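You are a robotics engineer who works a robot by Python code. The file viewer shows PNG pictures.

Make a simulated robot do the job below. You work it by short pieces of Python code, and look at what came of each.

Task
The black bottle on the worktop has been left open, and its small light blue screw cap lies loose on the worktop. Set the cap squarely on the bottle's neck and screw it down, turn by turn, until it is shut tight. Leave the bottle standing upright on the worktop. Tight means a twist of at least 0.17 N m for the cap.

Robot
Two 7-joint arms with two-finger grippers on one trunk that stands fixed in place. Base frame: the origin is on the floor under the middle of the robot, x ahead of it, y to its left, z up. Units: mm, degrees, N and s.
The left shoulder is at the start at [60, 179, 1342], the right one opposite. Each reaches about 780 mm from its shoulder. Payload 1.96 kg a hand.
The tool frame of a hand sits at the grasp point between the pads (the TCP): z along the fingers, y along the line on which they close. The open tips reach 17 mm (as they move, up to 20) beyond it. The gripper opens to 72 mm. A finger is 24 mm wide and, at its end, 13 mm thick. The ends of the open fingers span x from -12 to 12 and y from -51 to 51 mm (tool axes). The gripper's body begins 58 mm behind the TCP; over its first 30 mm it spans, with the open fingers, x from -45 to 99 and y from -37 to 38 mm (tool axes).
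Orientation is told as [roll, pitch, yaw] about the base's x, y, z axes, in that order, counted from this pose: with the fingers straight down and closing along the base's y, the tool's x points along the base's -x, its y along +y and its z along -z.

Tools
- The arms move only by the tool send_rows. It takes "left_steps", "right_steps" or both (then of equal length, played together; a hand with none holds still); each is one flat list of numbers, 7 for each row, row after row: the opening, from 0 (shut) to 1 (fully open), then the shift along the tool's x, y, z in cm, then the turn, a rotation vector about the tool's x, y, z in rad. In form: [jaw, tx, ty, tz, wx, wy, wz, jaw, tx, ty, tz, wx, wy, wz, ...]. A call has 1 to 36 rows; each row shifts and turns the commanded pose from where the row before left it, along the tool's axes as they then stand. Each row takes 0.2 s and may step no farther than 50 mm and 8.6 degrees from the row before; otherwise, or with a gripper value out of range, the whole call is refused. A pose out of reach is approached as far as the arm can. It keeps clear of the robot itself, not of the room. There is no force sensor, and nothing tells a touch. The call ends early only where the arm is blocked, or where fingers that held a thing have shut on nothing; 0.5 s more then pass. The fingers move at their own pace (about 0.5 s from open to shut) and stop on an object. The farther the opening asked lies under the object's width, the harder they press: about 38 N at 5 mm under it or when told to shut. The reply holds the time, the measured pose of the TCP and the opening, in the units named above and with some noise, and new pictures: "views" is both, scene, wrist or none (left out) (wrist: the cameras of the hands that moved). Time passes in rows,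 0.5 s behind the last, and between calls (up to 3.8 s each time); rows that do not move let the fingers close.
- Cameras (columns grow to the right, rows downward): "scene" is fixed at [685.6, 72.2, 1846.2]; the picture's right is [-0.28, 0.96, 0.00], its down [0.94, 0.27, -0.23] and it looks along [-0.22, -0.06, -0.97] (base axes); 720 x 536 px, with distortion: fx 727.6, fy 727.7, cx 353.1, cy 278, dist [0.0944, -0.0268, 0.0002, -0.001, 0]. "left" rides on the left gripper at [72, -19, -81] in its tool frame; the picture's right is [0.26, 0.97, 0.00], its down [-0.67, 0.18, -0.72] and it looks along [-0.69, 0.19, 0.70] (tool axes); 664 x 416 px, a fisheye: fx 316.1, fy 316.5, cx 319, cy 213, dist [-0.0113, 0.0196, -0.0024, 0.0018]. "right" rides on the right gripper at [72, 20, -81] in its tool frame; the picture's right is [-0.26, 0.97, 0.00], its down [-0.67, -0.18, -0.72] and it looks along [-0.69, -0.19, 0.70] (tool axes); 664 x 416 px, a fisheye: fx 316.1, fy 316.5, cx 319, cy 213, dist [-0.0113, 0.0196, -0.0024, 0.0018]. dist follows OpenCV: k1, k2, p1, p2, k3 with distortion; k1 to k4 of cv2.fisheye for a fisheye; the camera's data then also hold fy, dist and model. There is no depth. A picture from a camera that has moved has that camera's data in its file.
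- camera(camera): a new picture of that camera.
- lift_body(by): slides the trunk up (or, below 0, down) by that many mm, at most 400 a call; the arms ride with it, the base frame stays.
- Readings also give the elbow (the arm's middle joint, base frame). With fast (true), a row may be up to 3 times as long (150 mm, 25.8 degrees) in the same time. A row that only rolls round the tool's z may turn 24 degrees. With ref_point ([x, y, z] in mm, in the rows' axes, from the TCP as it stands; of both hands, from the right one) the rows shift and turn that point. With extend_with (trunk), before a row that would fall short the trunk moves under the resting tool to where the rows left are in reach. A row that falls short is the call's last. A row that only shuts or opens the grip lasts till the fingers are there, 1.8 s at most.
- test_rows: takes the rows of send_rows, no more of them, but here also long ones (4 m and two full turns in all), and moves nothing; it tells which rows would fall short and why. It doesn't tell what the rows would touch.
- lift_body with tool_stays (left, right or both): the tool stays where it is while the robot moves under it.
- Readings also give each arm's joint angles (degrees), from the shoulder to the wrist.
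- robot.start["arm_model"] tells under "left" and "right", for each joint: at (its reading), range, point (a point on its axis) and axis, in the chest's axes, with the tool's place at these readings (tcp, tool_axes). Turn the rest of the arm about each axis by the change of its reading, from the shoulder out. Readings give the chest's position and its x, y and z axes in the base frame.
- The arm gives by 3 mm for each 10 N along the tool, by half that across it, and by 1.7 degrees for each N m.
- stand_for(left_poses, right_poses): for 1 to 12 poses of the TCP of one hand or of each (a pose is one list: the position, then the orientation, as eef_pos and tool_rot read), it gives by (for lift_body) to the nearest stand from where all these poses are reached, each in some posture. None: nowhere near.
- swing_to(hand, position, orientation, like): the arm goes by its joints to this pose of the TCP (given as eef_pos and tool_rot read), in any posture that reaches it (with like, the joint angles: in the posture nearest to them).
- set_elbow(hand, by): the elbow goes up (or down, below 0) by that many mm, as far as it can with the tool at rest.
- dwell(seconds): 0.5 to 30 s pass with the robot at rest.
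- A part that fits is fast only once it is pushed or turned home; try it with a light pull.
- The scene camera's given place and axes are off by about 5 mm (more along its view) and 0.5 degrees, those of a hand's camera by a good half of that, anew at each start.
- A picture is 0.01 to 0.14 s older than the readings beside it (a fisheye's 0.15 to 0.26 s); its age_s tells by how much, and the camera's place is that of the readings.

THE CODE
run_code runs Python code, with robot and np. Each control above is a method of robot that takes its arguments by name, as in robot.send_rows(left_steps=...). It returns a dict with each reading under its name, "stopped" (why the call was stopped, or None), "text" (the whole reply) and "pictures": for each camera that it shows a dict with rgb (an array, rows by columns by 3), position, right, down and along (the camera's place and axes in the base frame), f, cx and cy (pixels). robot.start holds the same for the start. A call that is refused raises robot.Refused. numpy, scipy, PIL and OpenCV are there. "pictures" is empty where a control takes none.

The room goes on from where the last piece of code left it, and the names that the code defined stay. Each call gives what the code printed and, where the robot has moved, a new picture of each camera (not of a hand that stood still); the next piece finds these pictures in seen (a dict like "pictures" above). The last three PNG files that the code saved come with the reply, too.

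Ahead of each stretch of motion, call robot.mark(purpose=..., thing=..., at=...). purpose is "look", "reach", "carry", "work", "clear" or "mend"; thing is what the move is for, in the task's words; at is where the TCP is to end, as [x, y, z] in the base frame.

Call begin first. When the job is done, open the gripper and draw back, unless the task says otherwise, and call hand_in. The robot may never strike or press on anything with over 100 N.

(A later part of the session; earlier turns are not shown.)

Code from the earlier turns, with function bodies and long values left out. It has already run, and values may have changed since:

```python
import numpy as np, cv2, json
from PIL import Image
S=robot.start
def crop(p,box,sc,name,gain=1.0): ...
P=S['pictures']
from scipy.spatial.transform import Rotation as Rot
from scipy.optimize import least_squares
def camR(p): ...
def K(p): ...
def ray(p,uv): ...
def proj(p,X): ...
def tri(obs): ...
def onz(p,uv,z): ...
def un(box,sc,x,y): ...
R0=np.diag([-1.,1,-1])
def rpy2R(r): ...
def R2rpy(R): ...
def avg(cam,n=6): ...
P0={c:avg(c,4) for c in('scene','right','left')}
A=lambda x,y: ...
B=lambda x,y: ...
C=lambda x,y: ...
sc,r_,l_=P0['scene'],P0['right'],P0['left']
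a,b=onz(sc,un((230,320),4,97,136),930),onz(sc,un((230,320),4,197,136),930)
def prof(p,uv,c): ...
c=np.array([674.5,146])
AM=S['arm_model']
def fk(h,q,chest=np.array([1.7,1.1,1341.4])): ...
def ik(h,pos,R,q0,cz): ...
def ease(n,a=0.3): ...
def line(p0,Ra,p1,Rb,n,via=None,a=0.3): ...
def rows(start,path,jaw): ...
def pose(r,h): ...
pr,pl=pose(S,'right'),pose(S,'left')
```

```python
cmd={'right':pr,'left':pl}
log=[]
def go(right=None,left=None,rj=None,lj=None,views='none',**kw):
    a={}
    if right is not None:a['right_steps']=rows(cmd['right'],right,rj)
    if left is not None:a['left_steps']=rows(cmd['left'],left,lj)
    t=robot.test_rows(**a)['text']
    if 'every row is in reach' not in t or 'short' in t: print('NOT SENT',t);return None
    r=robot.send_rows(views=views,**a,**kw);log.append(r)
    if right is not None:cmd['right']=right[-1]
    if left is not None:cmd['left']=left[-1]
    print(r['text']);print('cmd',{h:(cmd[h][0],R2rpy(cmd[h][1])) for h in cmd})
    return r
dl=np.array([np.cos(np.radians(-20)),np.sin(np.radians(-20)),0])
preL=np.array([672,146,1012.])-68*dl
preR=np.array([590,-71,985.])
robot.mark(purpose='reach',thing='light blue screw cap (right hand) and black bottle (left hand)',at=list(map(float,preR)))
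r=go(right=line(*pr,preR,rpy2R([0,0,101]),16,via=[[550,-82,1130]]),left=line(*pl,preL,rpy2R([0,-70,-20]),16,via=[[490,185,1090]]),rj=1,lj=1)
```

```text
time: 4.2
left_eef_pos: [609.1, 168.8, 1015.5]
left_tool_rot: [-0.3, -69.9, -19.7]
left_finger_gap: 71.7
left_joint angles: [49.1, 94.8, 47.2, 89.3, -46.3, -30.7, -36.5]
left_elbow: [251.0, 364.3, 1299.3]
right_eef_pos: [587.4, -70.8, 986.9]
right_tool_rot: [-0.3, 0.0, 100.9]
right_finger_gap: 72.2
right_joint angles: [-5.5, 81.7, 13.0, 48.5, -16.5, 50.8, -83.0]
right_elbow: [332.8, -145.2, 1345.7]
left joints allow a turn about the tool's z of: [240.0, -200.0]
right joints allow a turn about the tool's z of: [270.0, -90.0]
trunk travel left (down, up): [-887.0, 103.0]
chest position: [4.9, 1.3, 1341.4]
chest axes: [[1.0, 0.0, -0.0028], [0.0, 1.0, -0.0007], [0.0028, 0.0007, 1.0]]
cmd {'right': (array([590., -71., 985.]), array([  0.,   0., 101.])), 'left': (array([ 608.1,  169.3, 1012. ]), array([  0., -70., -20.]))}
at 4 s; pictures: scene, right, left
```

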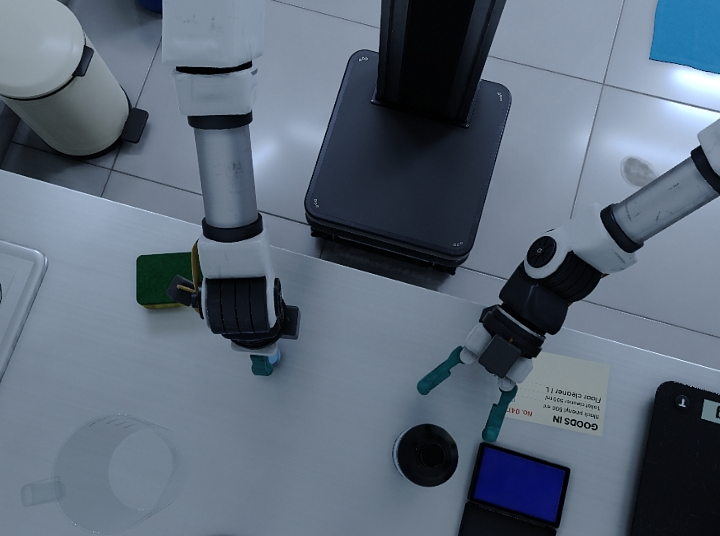

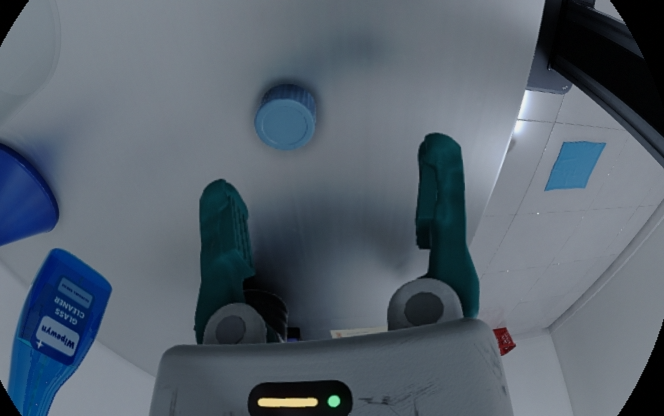

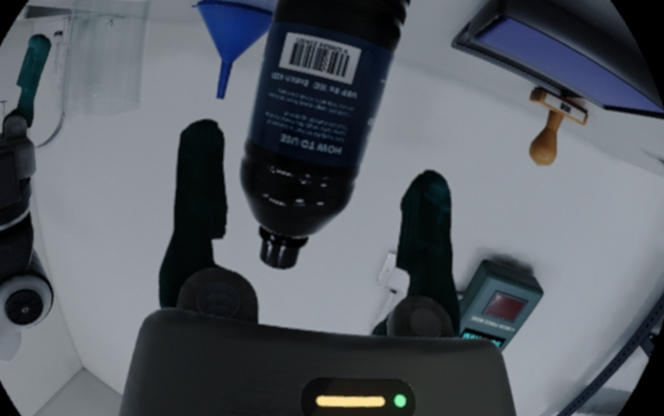

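```python
x=robot.camera(camera='right');print(x['text'])
P1={c:avg(c,4) for c in('scene','right','left')}
for h in('right','left'):
    print(h,P1[h]['position'],seen[h]['position'])
    p,R=pose(r,h);print(R.T@(P1[h]['position']-p)); p,R=pose(S,h);print(R.T@(P0[h]['position']-p),R.T@(P[h]['position']-p))
crop(P1['right'],(240,70,335,165),10,'a.png',1.6)
crop(P1['left'],(170,0,460,290),4,'b.png',2.2)
crop(P1['scene'],(380,300,560,500),5,'c.png',1.8)
```

```text
taken
right [ 582.7 -144.8 1066.4] [ 582.7 -144.8 1066.4]
[ 71.8  18.2 -79.6]
[ 72.3  18.3 -80.6] [ 72.3  18.3 -80.6]
left [509.3 185.4 975.6] [509.3 185.4 975.6]
[ 71.7 -18.4 -79.7]
[ 70.6 -19.7 -81.8] [ 70.6 -19.7 -81.8]
at 4 s; pictures: a.png, b.png, c.png
```

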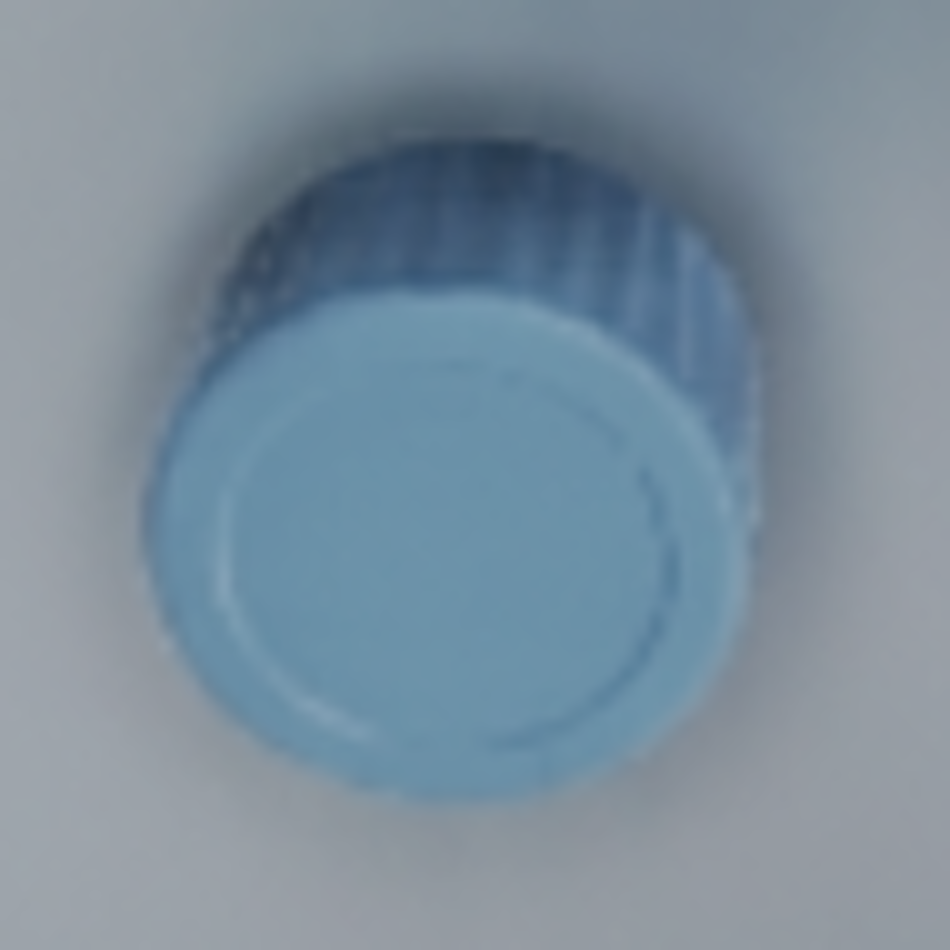

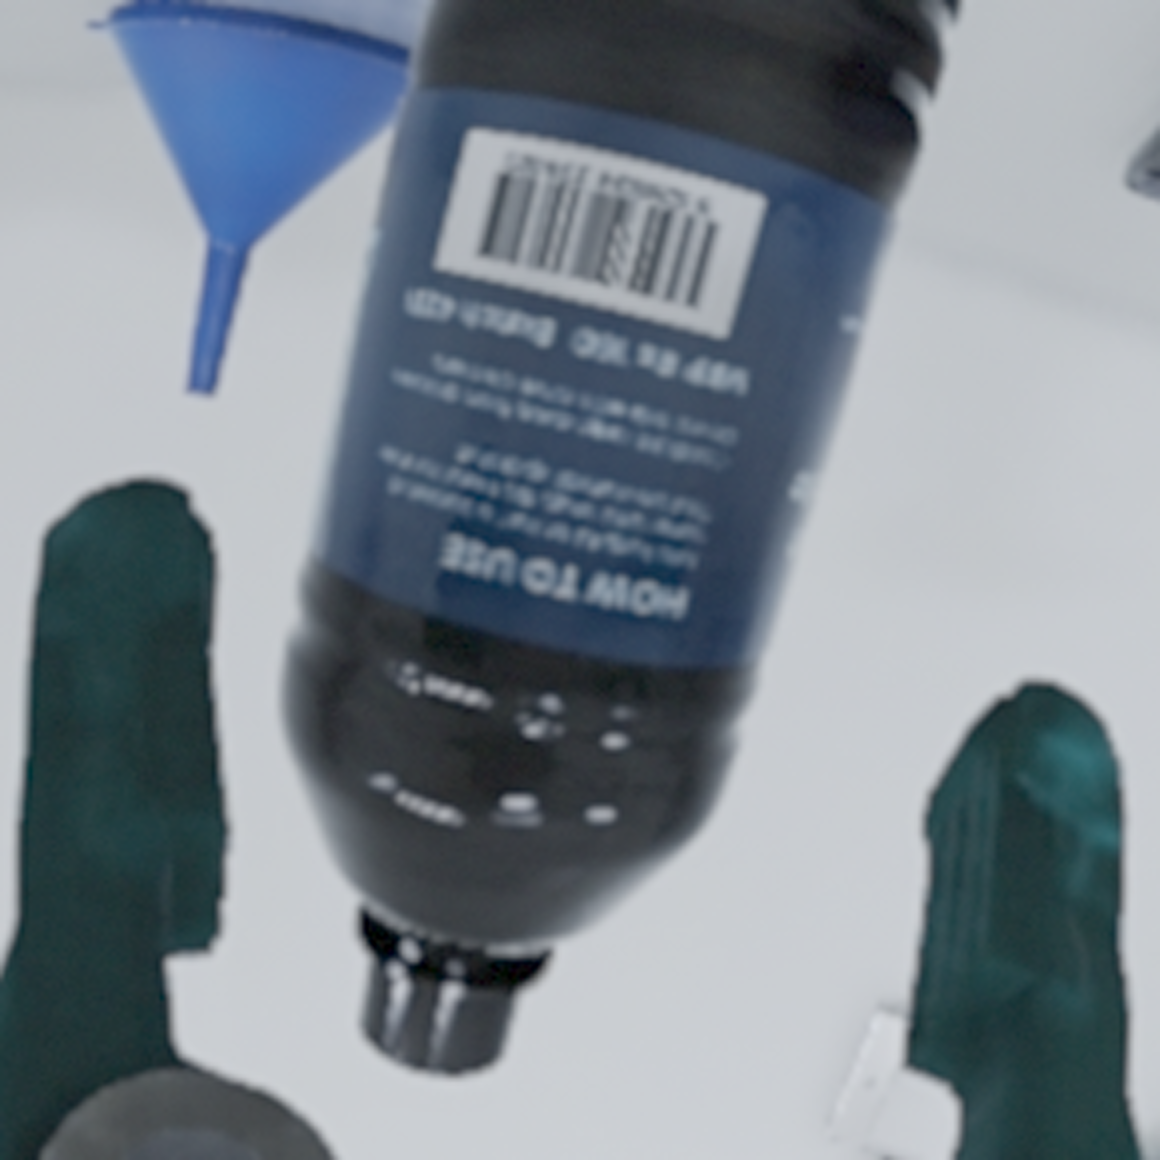

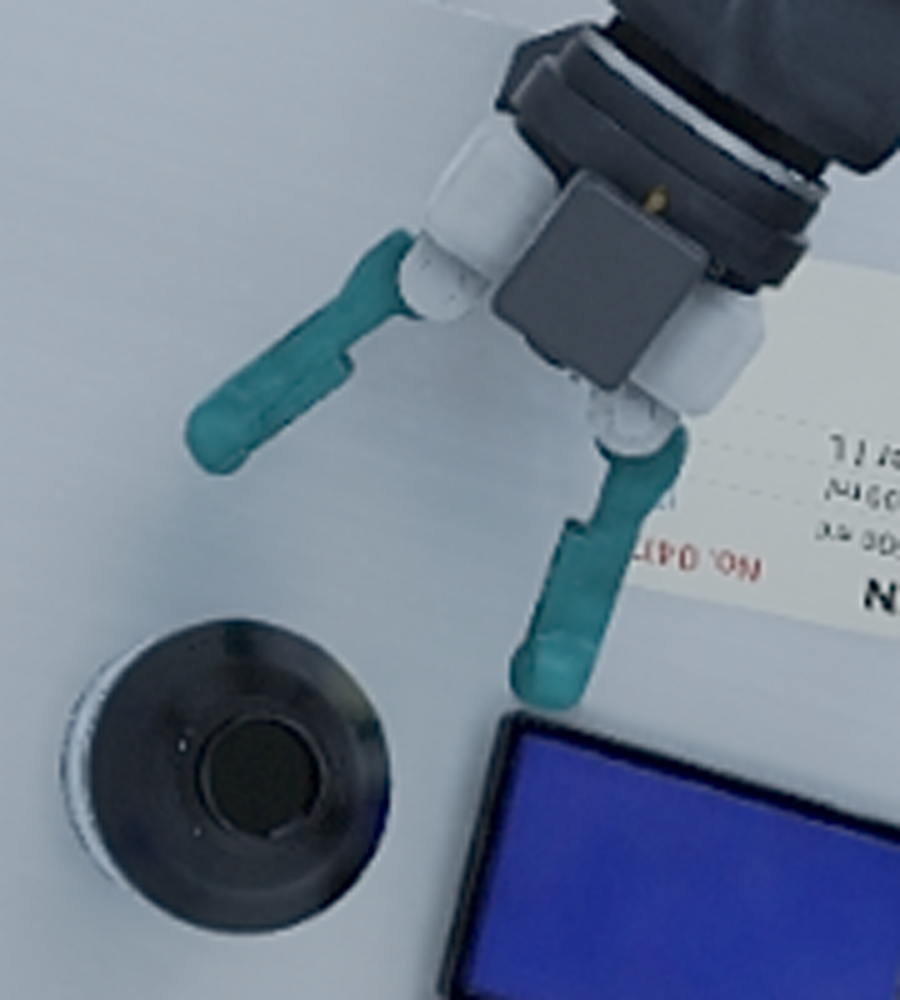

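```python
def cropn(p,box,sc,name=None,lo=1,hi=99,g=1.3):
    im=p['rgb'];x0,y0,x1,y1=box
    c=cv2.resize(im[y0:y1,x0:x1].astype(np.float32),None,fx=sc,fy=sc,interpolation=cv2.INTER_CUBIC)
    a,b=np.percentile(c,[lo,hi]);c=(255*np.clip((c-a)/(b-a),0,1)**(1/g)).astype(np.uint8)
    if name:Image.fromarray(c).save(name)
    return c
Image.fromarray(np.hstack([cropn(P0['right'],(195,230,275,350),8),cropn(P0['right'],(385,210,465,330),8)])).save('a.png')
Image.fromarray(np.hstack([cropn(P0['left'],(175,200,255,325),8),cropn(P0['left'],(380,220,460,345),8)])).save('b.png')
cropn(P1['left'],(440,0,664,180),5,'c.png')
```

```text
at 4 s; pictures: a.png, b.png, c.png
```

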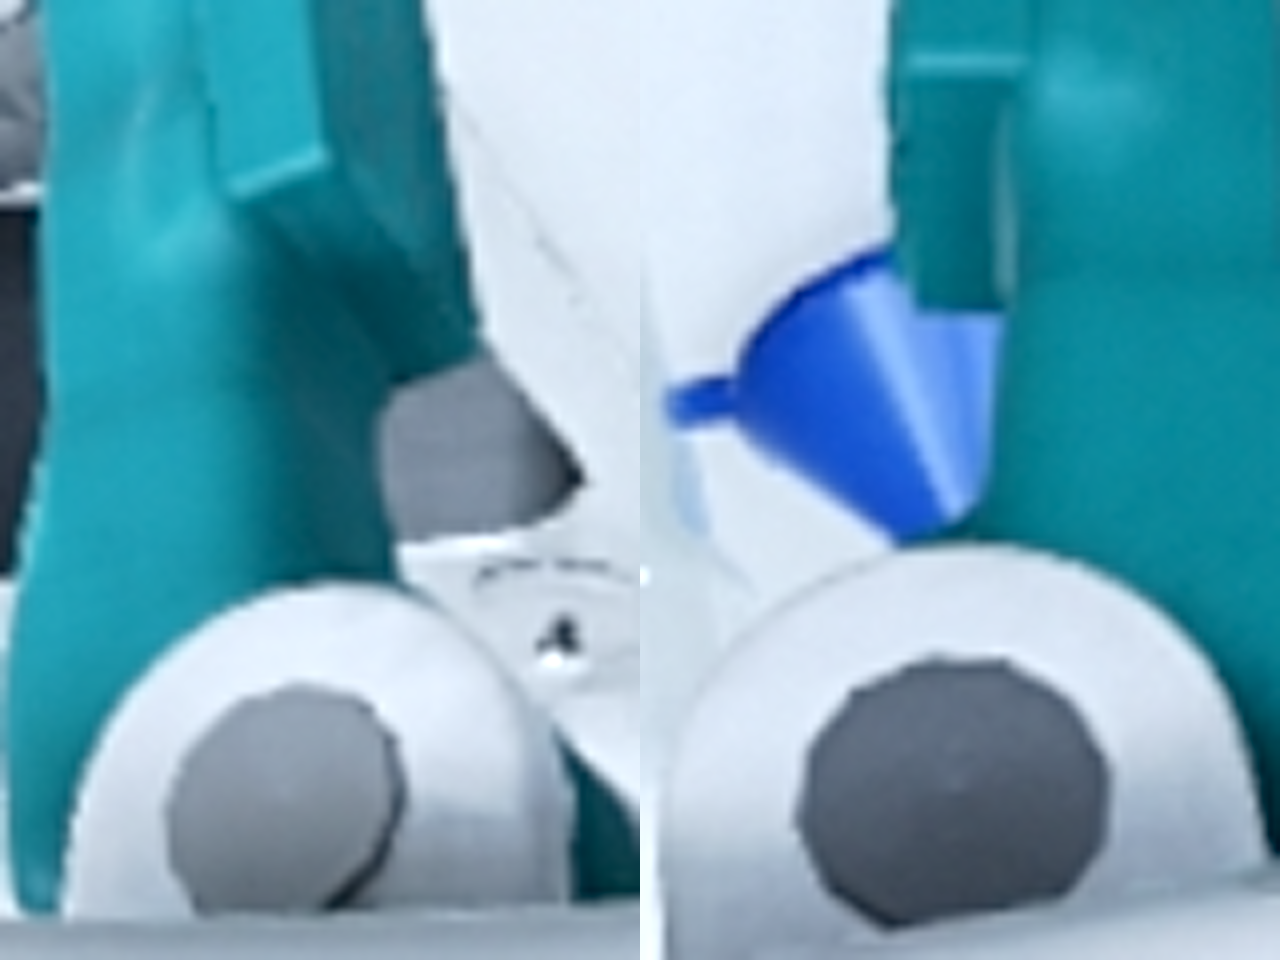

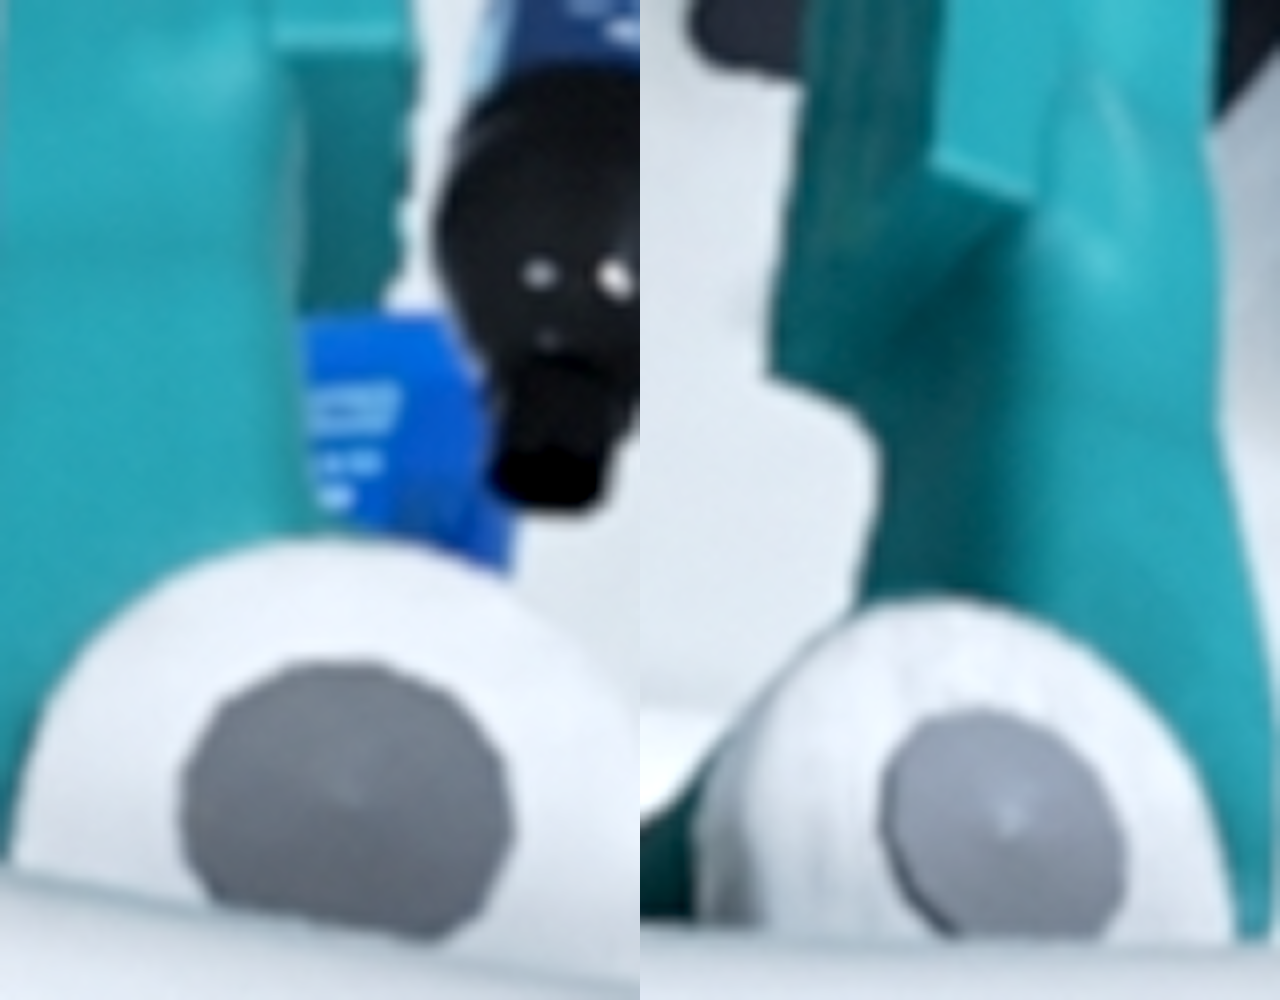

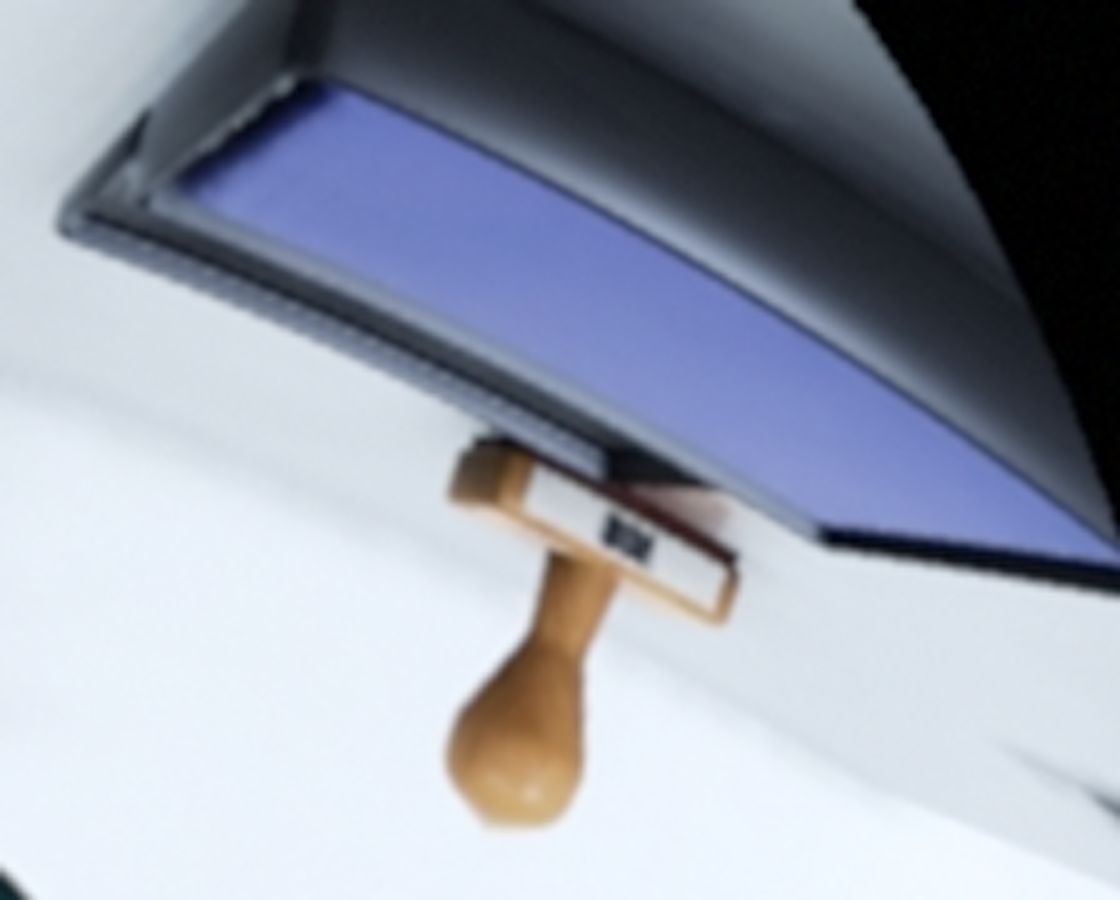

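```python
from scipy.ndimage import map_coordinates, gaussian_filter1d
def orth(M): U,_,V=np.linalg.svd(M);return U@V
MT={'right':(np.array([72,19.6,-81.]),orth(np.array([[-.262,.965,0],[-.674,-.183,-.7155],[-.6905,-.1875,.6987]]).T)),
    'left':(np.array([72,-19.4,-81.]),orth(np.array([[.262,.965,0],[-.674,.183,-.7155],[-.6905,.1875,.6987]]).T))}
V={}
def addview(n,h,pic,rd):
    p,R=pose(rd,h);Rc=orth(camR(pic))@MT[h][1].T;pc=pic['position']-Rc@MT[h][0]
    print(n,'read',p,R2rpy(R),'cam',pc,R2rpy(Rc))
    V[n]=dict(h=h,pic=pic,p=(p+pc)/2,R=orth(R+Rc))
addview('R0','right',P0['right'],S);addview('L0','left',P0['left'],S);addview('R1','right',P1['right'],r);addview('L1','left',P1['left'],r)
rv=lambda w:Rot.from_rotvec(np.radians(w)).as_matrix()
def mk(pic,p,R):
    q=dict(pic);q['position']=p;q['right'],q['down'],q['along']=R.T;return q
def toolcam(X,h): return mk(P0[h],MT[h][0]+X['m'+h][:3],MT[h][1]@rv(X['m'+h][3:]))
def hand(X,n):
    d=X.get('v'+n,np.zeros(6));return V[n]['p']+d[:3],V[n]['R']@rv(d[3:])
def cam(X,n):
    if n=='S': return mk(sc,sc['position']+X['ms'][:3],orth(camR(sc))@rv(X['ms'][3:]))
    p,R=hand(X,n);t=toolcam(X,V[n]['h']);return mk(V[n]['pic'],p+R@t['position'],R@camR(t))
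def edge(im,uv,nrm,w=4,sign=1):
    t=np.arange(-w,w+.01,.1);tg=np.array([-nrm[1],nrm[0]])
    v=np.mean([map_coordinates(im,[uv[1]+t*nrm[1]+k*tg[1],uv[0]+t*nrm[0]+k*tg[0]],order=1) for k in(-1,0,1)],0)
    g=sign*gaussian_filter1d(v,6,order=1);return np.array(uv)+t[np.argmax(g)]*np.array(nrm)
U=lambda bx,s:(lambda x,y:np.array(un(bx,s,x,y)))
ra,rb,la,lb=U((195,230),8),U((385,210),8),U((175,200),8),U((380,220),8)
FING={'right':np.array([ra(325,165),ra(484,355),ra(277,798),rb(257,68),rb(275,310),rb(315,785)]),'left':np.array([la(412,47),la(385,312),la(350,790),lb(295,165),lb(125,376),lb(368,822)])}
L1=U((170,0),4);L1b=U((440,0),5);R1=U((240,70),10);S1=U((380,300),5)
PT={'p1':[('S',(508.3,345.3)),('R0',(563.5,78)),('L0',(323.5,112))],
 'p2':[('S',(498.5,415.3)),('R0',(559.5,124.8)),('L0',(313.6,157))],
 'p3':[('S',(609.5,364.3)),('R0',(618.3,70.3)),('L0',(400.8,125.6))],
 'p4':[('S',(602,435.5)),('R0',(611,113.5)),('L0',(385.3,168.3))],
 'knob':[('R0',B(890,762)),('L0',(340.3,270)),('L1',L1b(515,760))],
 'b1':[('R0',B(292,275)),('L0',C(355,203)),('L1',L1(468,127))],
 'b2':[('R0',B(325,338)),('L0',C(338,277)),('L1',L1(433,267))],
 'b3':[('L0',C(540,262)),('L1',L1(768,194))],
 'b4':[('L0',C(528,320)),('L1',L1(727,339))]}
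g=P1['left']['rgb'].mean(2)
bl=[edge(g,L1(*(np.array([408,100])*(1-s)+s*np.array([310,550]))),(-.98,-.2),3) for s in np.linspace(0,1,8)]+[edge(g,L1(*(np.array([890,220])*(1-s)+s*np.array([760,650]))),(.96,.28),3) for s in np.linspace(0,1,8)]
g=sc['rgb'].mean(2);cS=np.array(A(470,443))
bs=[edge(g,cS+31*np.array([np.cos(a),np.sin(a)]),(np.cos(a),np.sin(a)),3) for a in np.radians(np.arange(-100,101,20))]
capring=np.array([R1(*q) for q in[(222,550),(260,420),(400,365),(560,388),(645,470),(675,570),(630,685),(520,742),(340,725),(250,655)]])
capbot=np.array([R1(*q) for q in[(235,260),(310,185),(400,146),(480,138),(580,155),(670,205),(740,290)]])
captop=np.array([R1(*q) for q in[(142,520),(165,640),(250,740),(350,787),(460,805),(580,785),(680,722),(745,600)]])
X={'ms':np.zeros(6),'mright':np.zeros(6),'mleft':np.zeros(6),'f':np.array([11,30,-22,22,22,-55.]),'tab':np.array([912.]),
   'cap':np.array([604,-68,18,15.7,11.5]),'bot':np.array([671,146,32.5,1087.])}
for n in V:X['v'+n]=np.zeros(6)
for k,o in PT.items():X[k]=tri([(cam(X,n),uv) for n,uv in o])[0]
def circ(c,uvs,xy,z,rad): return np.array([np.linalg.norm(onz(c,u,z)[:2]-xy)-rad for u in uvs])
def sil(c,uvs,xy,rad):
    o=[]
    for u in uvs:
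        p,d=ray(c,u);o.append(abs(d[0]*(xy[1]-p[1])-d[1]*(xy[0]-p[0]))/np.hypot(*d[:2])-rad)
    return np.array(o)
EXTRA=[]
def res(X):
    Cm={n:cam(X,n) for n in['S']+list(V)};o={}
    o['ms']=X['ms']/[4,4,7,.4,.4,.4]
    for h in MT:
        o['m'+h]=X['m'+h]/[2,2,2,.25,.25,.25]
        w,d,e,b,a,c=X['f'];Q=np.array([[w,-d,e],[-w,-d,e],[b,-a,c],[w,d,e],[-w,d,e],[b,a,c]])
        o['f'+h]=(proj(toolcam(X,h),Q)-FING[h]).ravel()/.6
    for n in V:o['v'+n]=X['v'+n]/[.7,.7,.7,.12,.12,.12]
    for k,ob in PT.items():o[k]=np.concatenate([(proj(Cm[n],X[k])[0]-uv)/.6 for n,uv in ob])
    o['tab']=np.array([X[k][2]-X['tab'][0]-.3 for k in('p1','p2','p3','p4')])/.3
    cx,cy,ch,cr,cr2=X['cap'];T=X['tab'][0];xy=X['cap'][:2]
    o['capc']=np.concatenate([(proj(Cm[n],[cx,cy,T+ch])[0]-uv)/.4 for n,uv in[('S',un((230,320),4,147,135)),('R0',un((370,120),5,150,215)),('L0',un((110,100),5,167,183))]])
    o['capr']=np.r_[circ(Cm['R1'],capring,xy,T+ch,cr2),circ(Cm['R1'],capbot,xy,T,cr),circ(Cm['R1'],captop,xy,T+ch-.7,cr)]/.3
    bx=X['bot'][:2]
    o['bl']=sil(Cm['L1'],bl,bx,X['bot'][2])/.5
    o['bs']=circ(Cm['S'],bs,bx,1030,X['bot'][2]+.3)/.8
    o['neck']=np.concatenate([(proj(Cm[n],[*bx,X['bot'][3]])[0]-uv)/.5 for n,uv in[('S',A(527,442)),('R0',B(642,925)),('L0',C(300,898))]])
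    p,R=hand(X,'L1');w,d,e=X['f'][:3]
    o['sf']=(proj(Cm['S'],p+np.array([[-w,-d,e],[-w,d,e]])@R.T)-[S1(352,366),S1(568,522)]).ravel()/1.
    for fn in EXTRA:o.update(fn(X,Cm))
    return o
def solve(X):
    ks=list(X);ix=np.cumsum([0]+[len(X[k]) for k in ks])
    unp=lambda v:{k:v[ix[i]:ix[i+1]] for i,k in enumerate(ks)}
    s=least_squares(lambda v:np.concatenate(list(res(unp(v)).values())),np.concatenate([X[k] for k in ks]),loss='soft_l1',f_scale=2,diff_step=None,x_scale='jac',max_nfev=30)
    return unp(s.x),unp(np.sqrt(np.diag(np.linalg.pinv(s.jac.T@s.jac))))
X,SD=solve(X)
np.set_printoptions(precision=2,suppress=True,linewidth=160)
for k in X:print(k,X[k],SD[k])
for k,v in res(X).items():print('  ',k,v)
p,R=hand(X,'R1');print('cap in tool',R.T@(np.r_[X['cap'][:2],X['tab'][0]]-p))
p,R=hand(X,'L1');print('bottle in tool',R.T@(np.r_[X['bot'][:2],1000]-p))
```

```text
R0 read [ 379.7 -132.9 1227.8] [ 0.1  0.1 -0. ] cam [ 379.4 -134.  1227.5] [0.1 0.1 0. ]
L0 read [ 362.3  175.7 1267.6] [0.  0.1 0. ] cam [ 363.7  175.4 1268.4] [0.  0.1 0. ]
R1 read [587.4 -70.8 986.9] [ -0.3   0.  100.9] cam [588.3 -70.2 985.5] [ -0.1  -0.1 101. ]
L1 read [ 609.1  168.8 1015.5] [ -0.3 -69.9 -19.7] cam [ 610.7  169.4 1015.4] [ -0.5 -69.9 -19.5]
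ms [ 3.34 -2.5  -3.27 -0.1  -0.22  0.26] [3.05 2.5  2.67 0.2  0.16 0.17]
mright [ 4.93 -1.19 -2.04 -0.42 -0.15 -0.02] [0.9  0.39 1.08 0.17 0.14 0.11]
mleft [-1.46  0.35 -1.53 -0.25 -0.23  0.01] [0.82 0.36 1.07 0.16 0.15 0.1 ]
f [  7.42  28.6  -23.06   9.04  24.78 -51.71] [0.13 0.33 1.11 0.45 0.34 1.04]
tab [912.88] [1.66]
cap [608.18 -70.79  18.75  15.48  11.56] [0.66 0.74 0.62 0.22 0.16]
bot [ 673.37  144.19   32.28 1090.74] [0.87 0.69 0.22 1.29]
vR0 [ 0.37  0.19  0.04  0.02 -0.06 -0.02] [0.69 0.66 0.66 0.1  0.12 0.11]
vL0 [ 0.05 -0.14  0.35  0.03 -0.06  0.02] [0.66 0.65 0.68 0.11 0.12 0.11]
vR1 [-0.2  -0.   -0.07  0.01  0.01  0.  ] [0.63 0.62 0.67 0.12 0.12 0.12]
vL1 [-0.32  0.03 -0.65 -0.    0.01  0.04] [0.67 0.59 0.74 0.11 0.12 0.12]
p1 [511.58 220.94 913.14] [1.01 1.09 1.68]
p2 [600.27 228.72 913.16] [1.08 1.12 1.68]
p3 [500.42 347.47 913.21] [1.18 1.46 1.68]
p4 [588.76 355.75 913.22] [1.25 1.47 1.68]
knob [825.68 346.22 974.23] [2.55 1.91 1.5 ]
b1 [642.78 130.62 961.06] [1.24 0.8  1.11]
b2 [644.46 129.97 977.67] [1.18 0.8  1.08]
b3 [646.91 164.31 960.89] [1.95 0.77 1.14]
b4 [646.05 164.36 977.79] [1.72 0.75 1.07]
   ms [ 0.83 -0.62 -0.47 -0.24 -0.54  0.65]
   mright [ 2.47 -0.59 -1.02 -1.67 -0.6  -0.08]
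   fright [ 0.47 -0.68 -1.33  0.68 -0.04  0.32  0.98  0.01 -0.56 -0.07 -0.13 -0.24]
   mleft [-0.73  0.18 -0.76 -0.99 -0.91  0.06]
   fleft [-0.82 -0.23  1.53  0.16 -0.08  0.04 -1.06 -0.26  0.31  0.39 -0.04 -0.08]
   vR0 [ 0.53  0.27  0.06  0.15 -0.52 -0.14]
   vL0 [ 0.07 -0.21  0.5   0.22 -0.52  0.16]
   vR1 [-0.28 -0.   -0.1   0.09  0.05  0.  ]
   vL1 [-0.45  0.05 -0.93 -0.03  0.12  0.35]
   p1 [ 0.08 -0.26  0.33  1.11 -0.06 -0.62]
   p2 [ 0.11 -0.54 -0.74  0.51  0.58  0.45]
   p3 [-0.22  0.19 -0.26 -0.96  0.21  0.64]
   p4 [ 0.57  0.04 -1.09 -0.1  -0.2  -0.16]
   knob [ 0.73 -0.49  0.63  0.24 -0.61 -0.32]
   b1 [ 0.19 -0.26  0.67  1.23 -0.26 -0.21]
   b2 [ 0.64  0.62  0.19 -0.13 -0.14 -0.19]
   b3 [-0.98 -0.42  0.23  0.11]
   b4 [-0.61 -0.26  0.15  0.07]
   tab [-0.12 -0.06  0.09  0.13]
   capc [-0.08  0.3   0.46 -0.12 -0.61 -0.07]
   capr [-0.93  1.6  -0.65  0.23 -0.39 -0.02  0.65 -0.45 -0.21  0.44 -0.45 -0.47 -0.27 -0.24  0.21  0.47  0.83  0.12  0.58  0.61 -0.27 -0.19  0.02 -0.16 -0.74]
   bl [ 0.23  1.42  0.53 -0.01 -0.61 -1.16 -1.45  0.15  0.21 -0.63  0.12  0.2  -0.4  -0.97 -0.43 -0.71]
   bs [0.18 0.24 0.37 0.22 0.5  0.43 0.9  0.95 0.78 0.53 0.21]
   neck [ 0.41  0.31 -0.31  0.21  0.04 -0.12]
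   sf [1.51 0.66 1.83 0.4 ]
cap in tool [  4.21 -19.84  73.34]
bottle in tool [-9.63 -1.65 69.39]
at 4 s; pictures: none, as the robot has not moved
```

```python
def overlay(c,pic,box,s,sets,name=None,g=1.3):
    im=cropn(pic,box,s,g=g).copy()
    for pts,col in sets:
        for u in proj(c,pts):
            cv2.circle(im,(int(round((u[0]-box[0]+.5)*s-.5)),int(round((u[1]-box[1]+.5)*s-.5))),2,col,-1)
    if name:Image.fromarray(im).save(name)
    return im
def ring(xy,z,rad,n=40): a=np.linspace(0,2*np.pi,n,endpoint=False);return np.c_[xy[0]+rad*np.cos(a),xy[1]+rad*np.sin(a),np.full(n,z)]
p,R=hand(X,'R1')
tip=np.array([[x,y,z] for x,z in[(-12,5),(0,17),(12,5),(0,5)] for y in(-38,-44.5,-51)]+[[x,-28.6,-23] for x in(-7.4,7.4)])
overlay(cam(X,'S'),P1['scene'],(230,330,300,390),12,[(p+tip@R.T,(255,0,0)),(ring(X['cap'],931.6,15.5),(255,255,0))],'a.png')
overlay(cam(X,'L1'),P1['left'],(0,20,70,140),8,[(p+tip@R.T,(255,0,0))],'b.png')
p,R=hand(X,'L1');t2=np.r_[tip,tip*[1,-1,1]]
overlay(cam(X,'S'),P1['scene'],(385,350,535,495),6,[(p+t2@R.T,(255,0,0)),(ring(X['bot'],1030,32.3),(255,255,0))],'c.png');
```

```text
at 4 s; pictures: a.png, b.png, c.png
```

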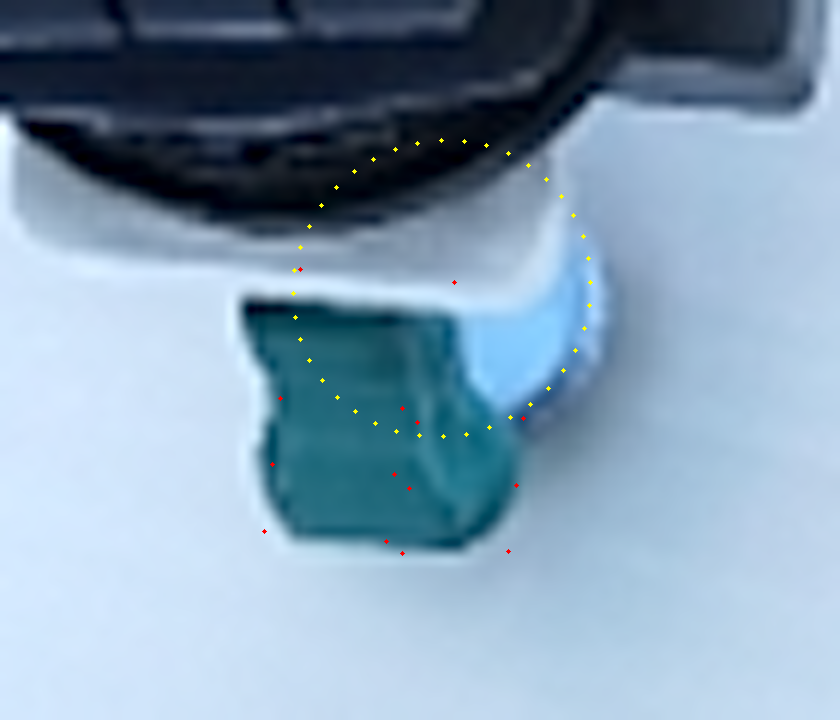

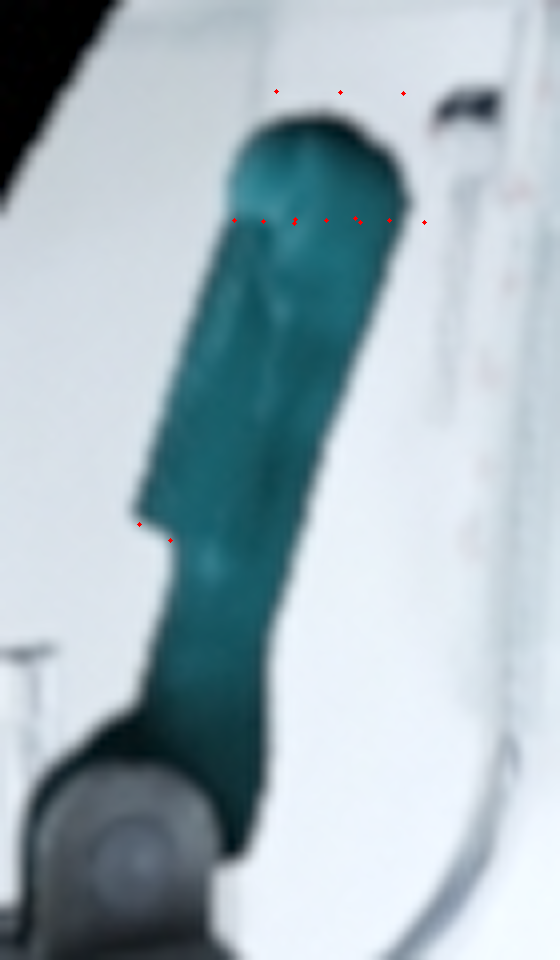

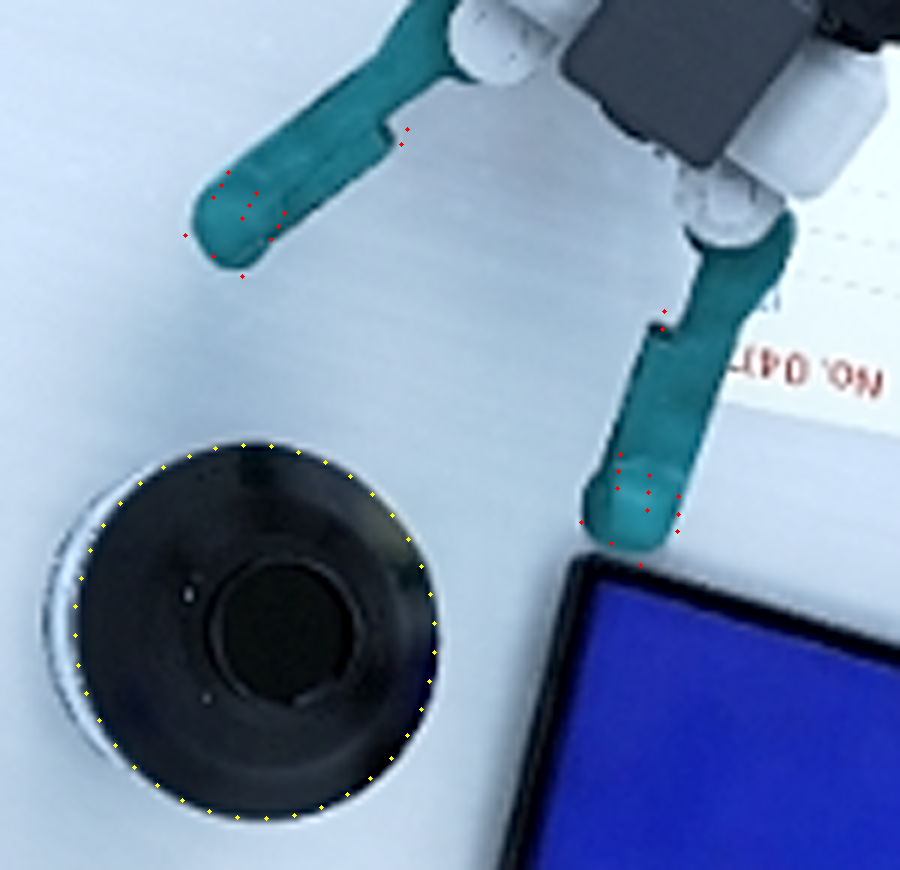

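```python
cmd={'right':hand(X,'R1'),'left':hand(X,'L1')}
Rr=rpy2R([0,0,101]);Rl=rpy2R([0,-70,-20])
gR=np.r_[X['cap'][:2],934.5]+15*Rr[:,1]-0.2*Rr[:,0]
gL=np.r_[X['bot'][:2],1003]-5.5*dl
robot.mark(purpose='reach',thing='light blue screw cap (right hand) and black bottle (left hand)',at=list(map(float,gR)))
r=go(right=line(*cmd['right'],gR,Rr,7,via=[gR+[0,0,25]]),left=line(*cmd['left'],gL,Rl,7,via=[gL-45*dl+[0,0,6]]),rj=1,lj=1,views='both')
if r:
    P2={c:avg(c,3) for c in('scene','right','left')}
    addview('R2','right',P2['right'],r);addview('L2','left',P2['left'],r)
    T=X['tab'][0]
    overlay(cam(X,'R2'),P2['right'],(220,110,370,260),7,[(ring(X['cap'],T,15.5),(255,0,0)),(ring(X['cap'],T+18.75,11.56),(255,255,0))],'a.png')
    overlay(cam(X,'L2'),P2['left'],(140,0,520,360),3,[(ring(X['bot'],z,32.3),(255,255,0)) for z in(960,980,1000,1020)],'b.png')
```

```text
time: 6.1
left_eef_pos: [665.1, 145.1, 1001.2]
left_tool_rot: [0.3, -70.3, -20.4]
left_finger_gap: 71.7
left_joint angles: [38.2, 101.4, 51.3, 70.6, -50.3, -24.7, -30.5]
left_elbow: [279.3, 316.8, 1267.1]
right_eef_pos: [594.0, -74.8, 933.7]
right_tool_rot: [0.1, -0.2, 101.0]
right_finger_gap: 72.2
right_joint angles: [-10.7, 96.7, 1.1, 28.3, -1.2, 55.0, -89.7]
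right_elbow: [317.7, -129.3, 1277.2]
left joints allow a turn about the tool's z of: [230.0, -140.0]
right joints allow a turn about the tool's z of: [260.0, -80.0]
trunk travel left (down, up): [-887.0, 103.0]
chest position: [5.2, 1.3, 1341.3]
chest axes: [[1.0, 0.0001, -0.003], [-0.0001, 1.0, -0.0006], [0.003, 0.0006, 1.0]]
cmd {'right': (array([593.42, -73.46, 934.5 ]), array([  0.,   0., 101.])), 'left': (array([ 668.2 ,  146.07, 1003.  ]), array([  0., -70., -20.]))}
R2 read [594.  -74.8 933.7] [  0.1  -0.2 101. ] cam [593.2  -74.02 934.33] [  0.16  -0.14 101.11]
L2 read [ 665.1  145.1 1001.2] [  0.3 -70.3 -20.4] cam [ 666.41  145.78 1001.35] [  0.34 -70.21 -20.42]
at 6 s; pictures: scene, right, left, a.png, b.png
```

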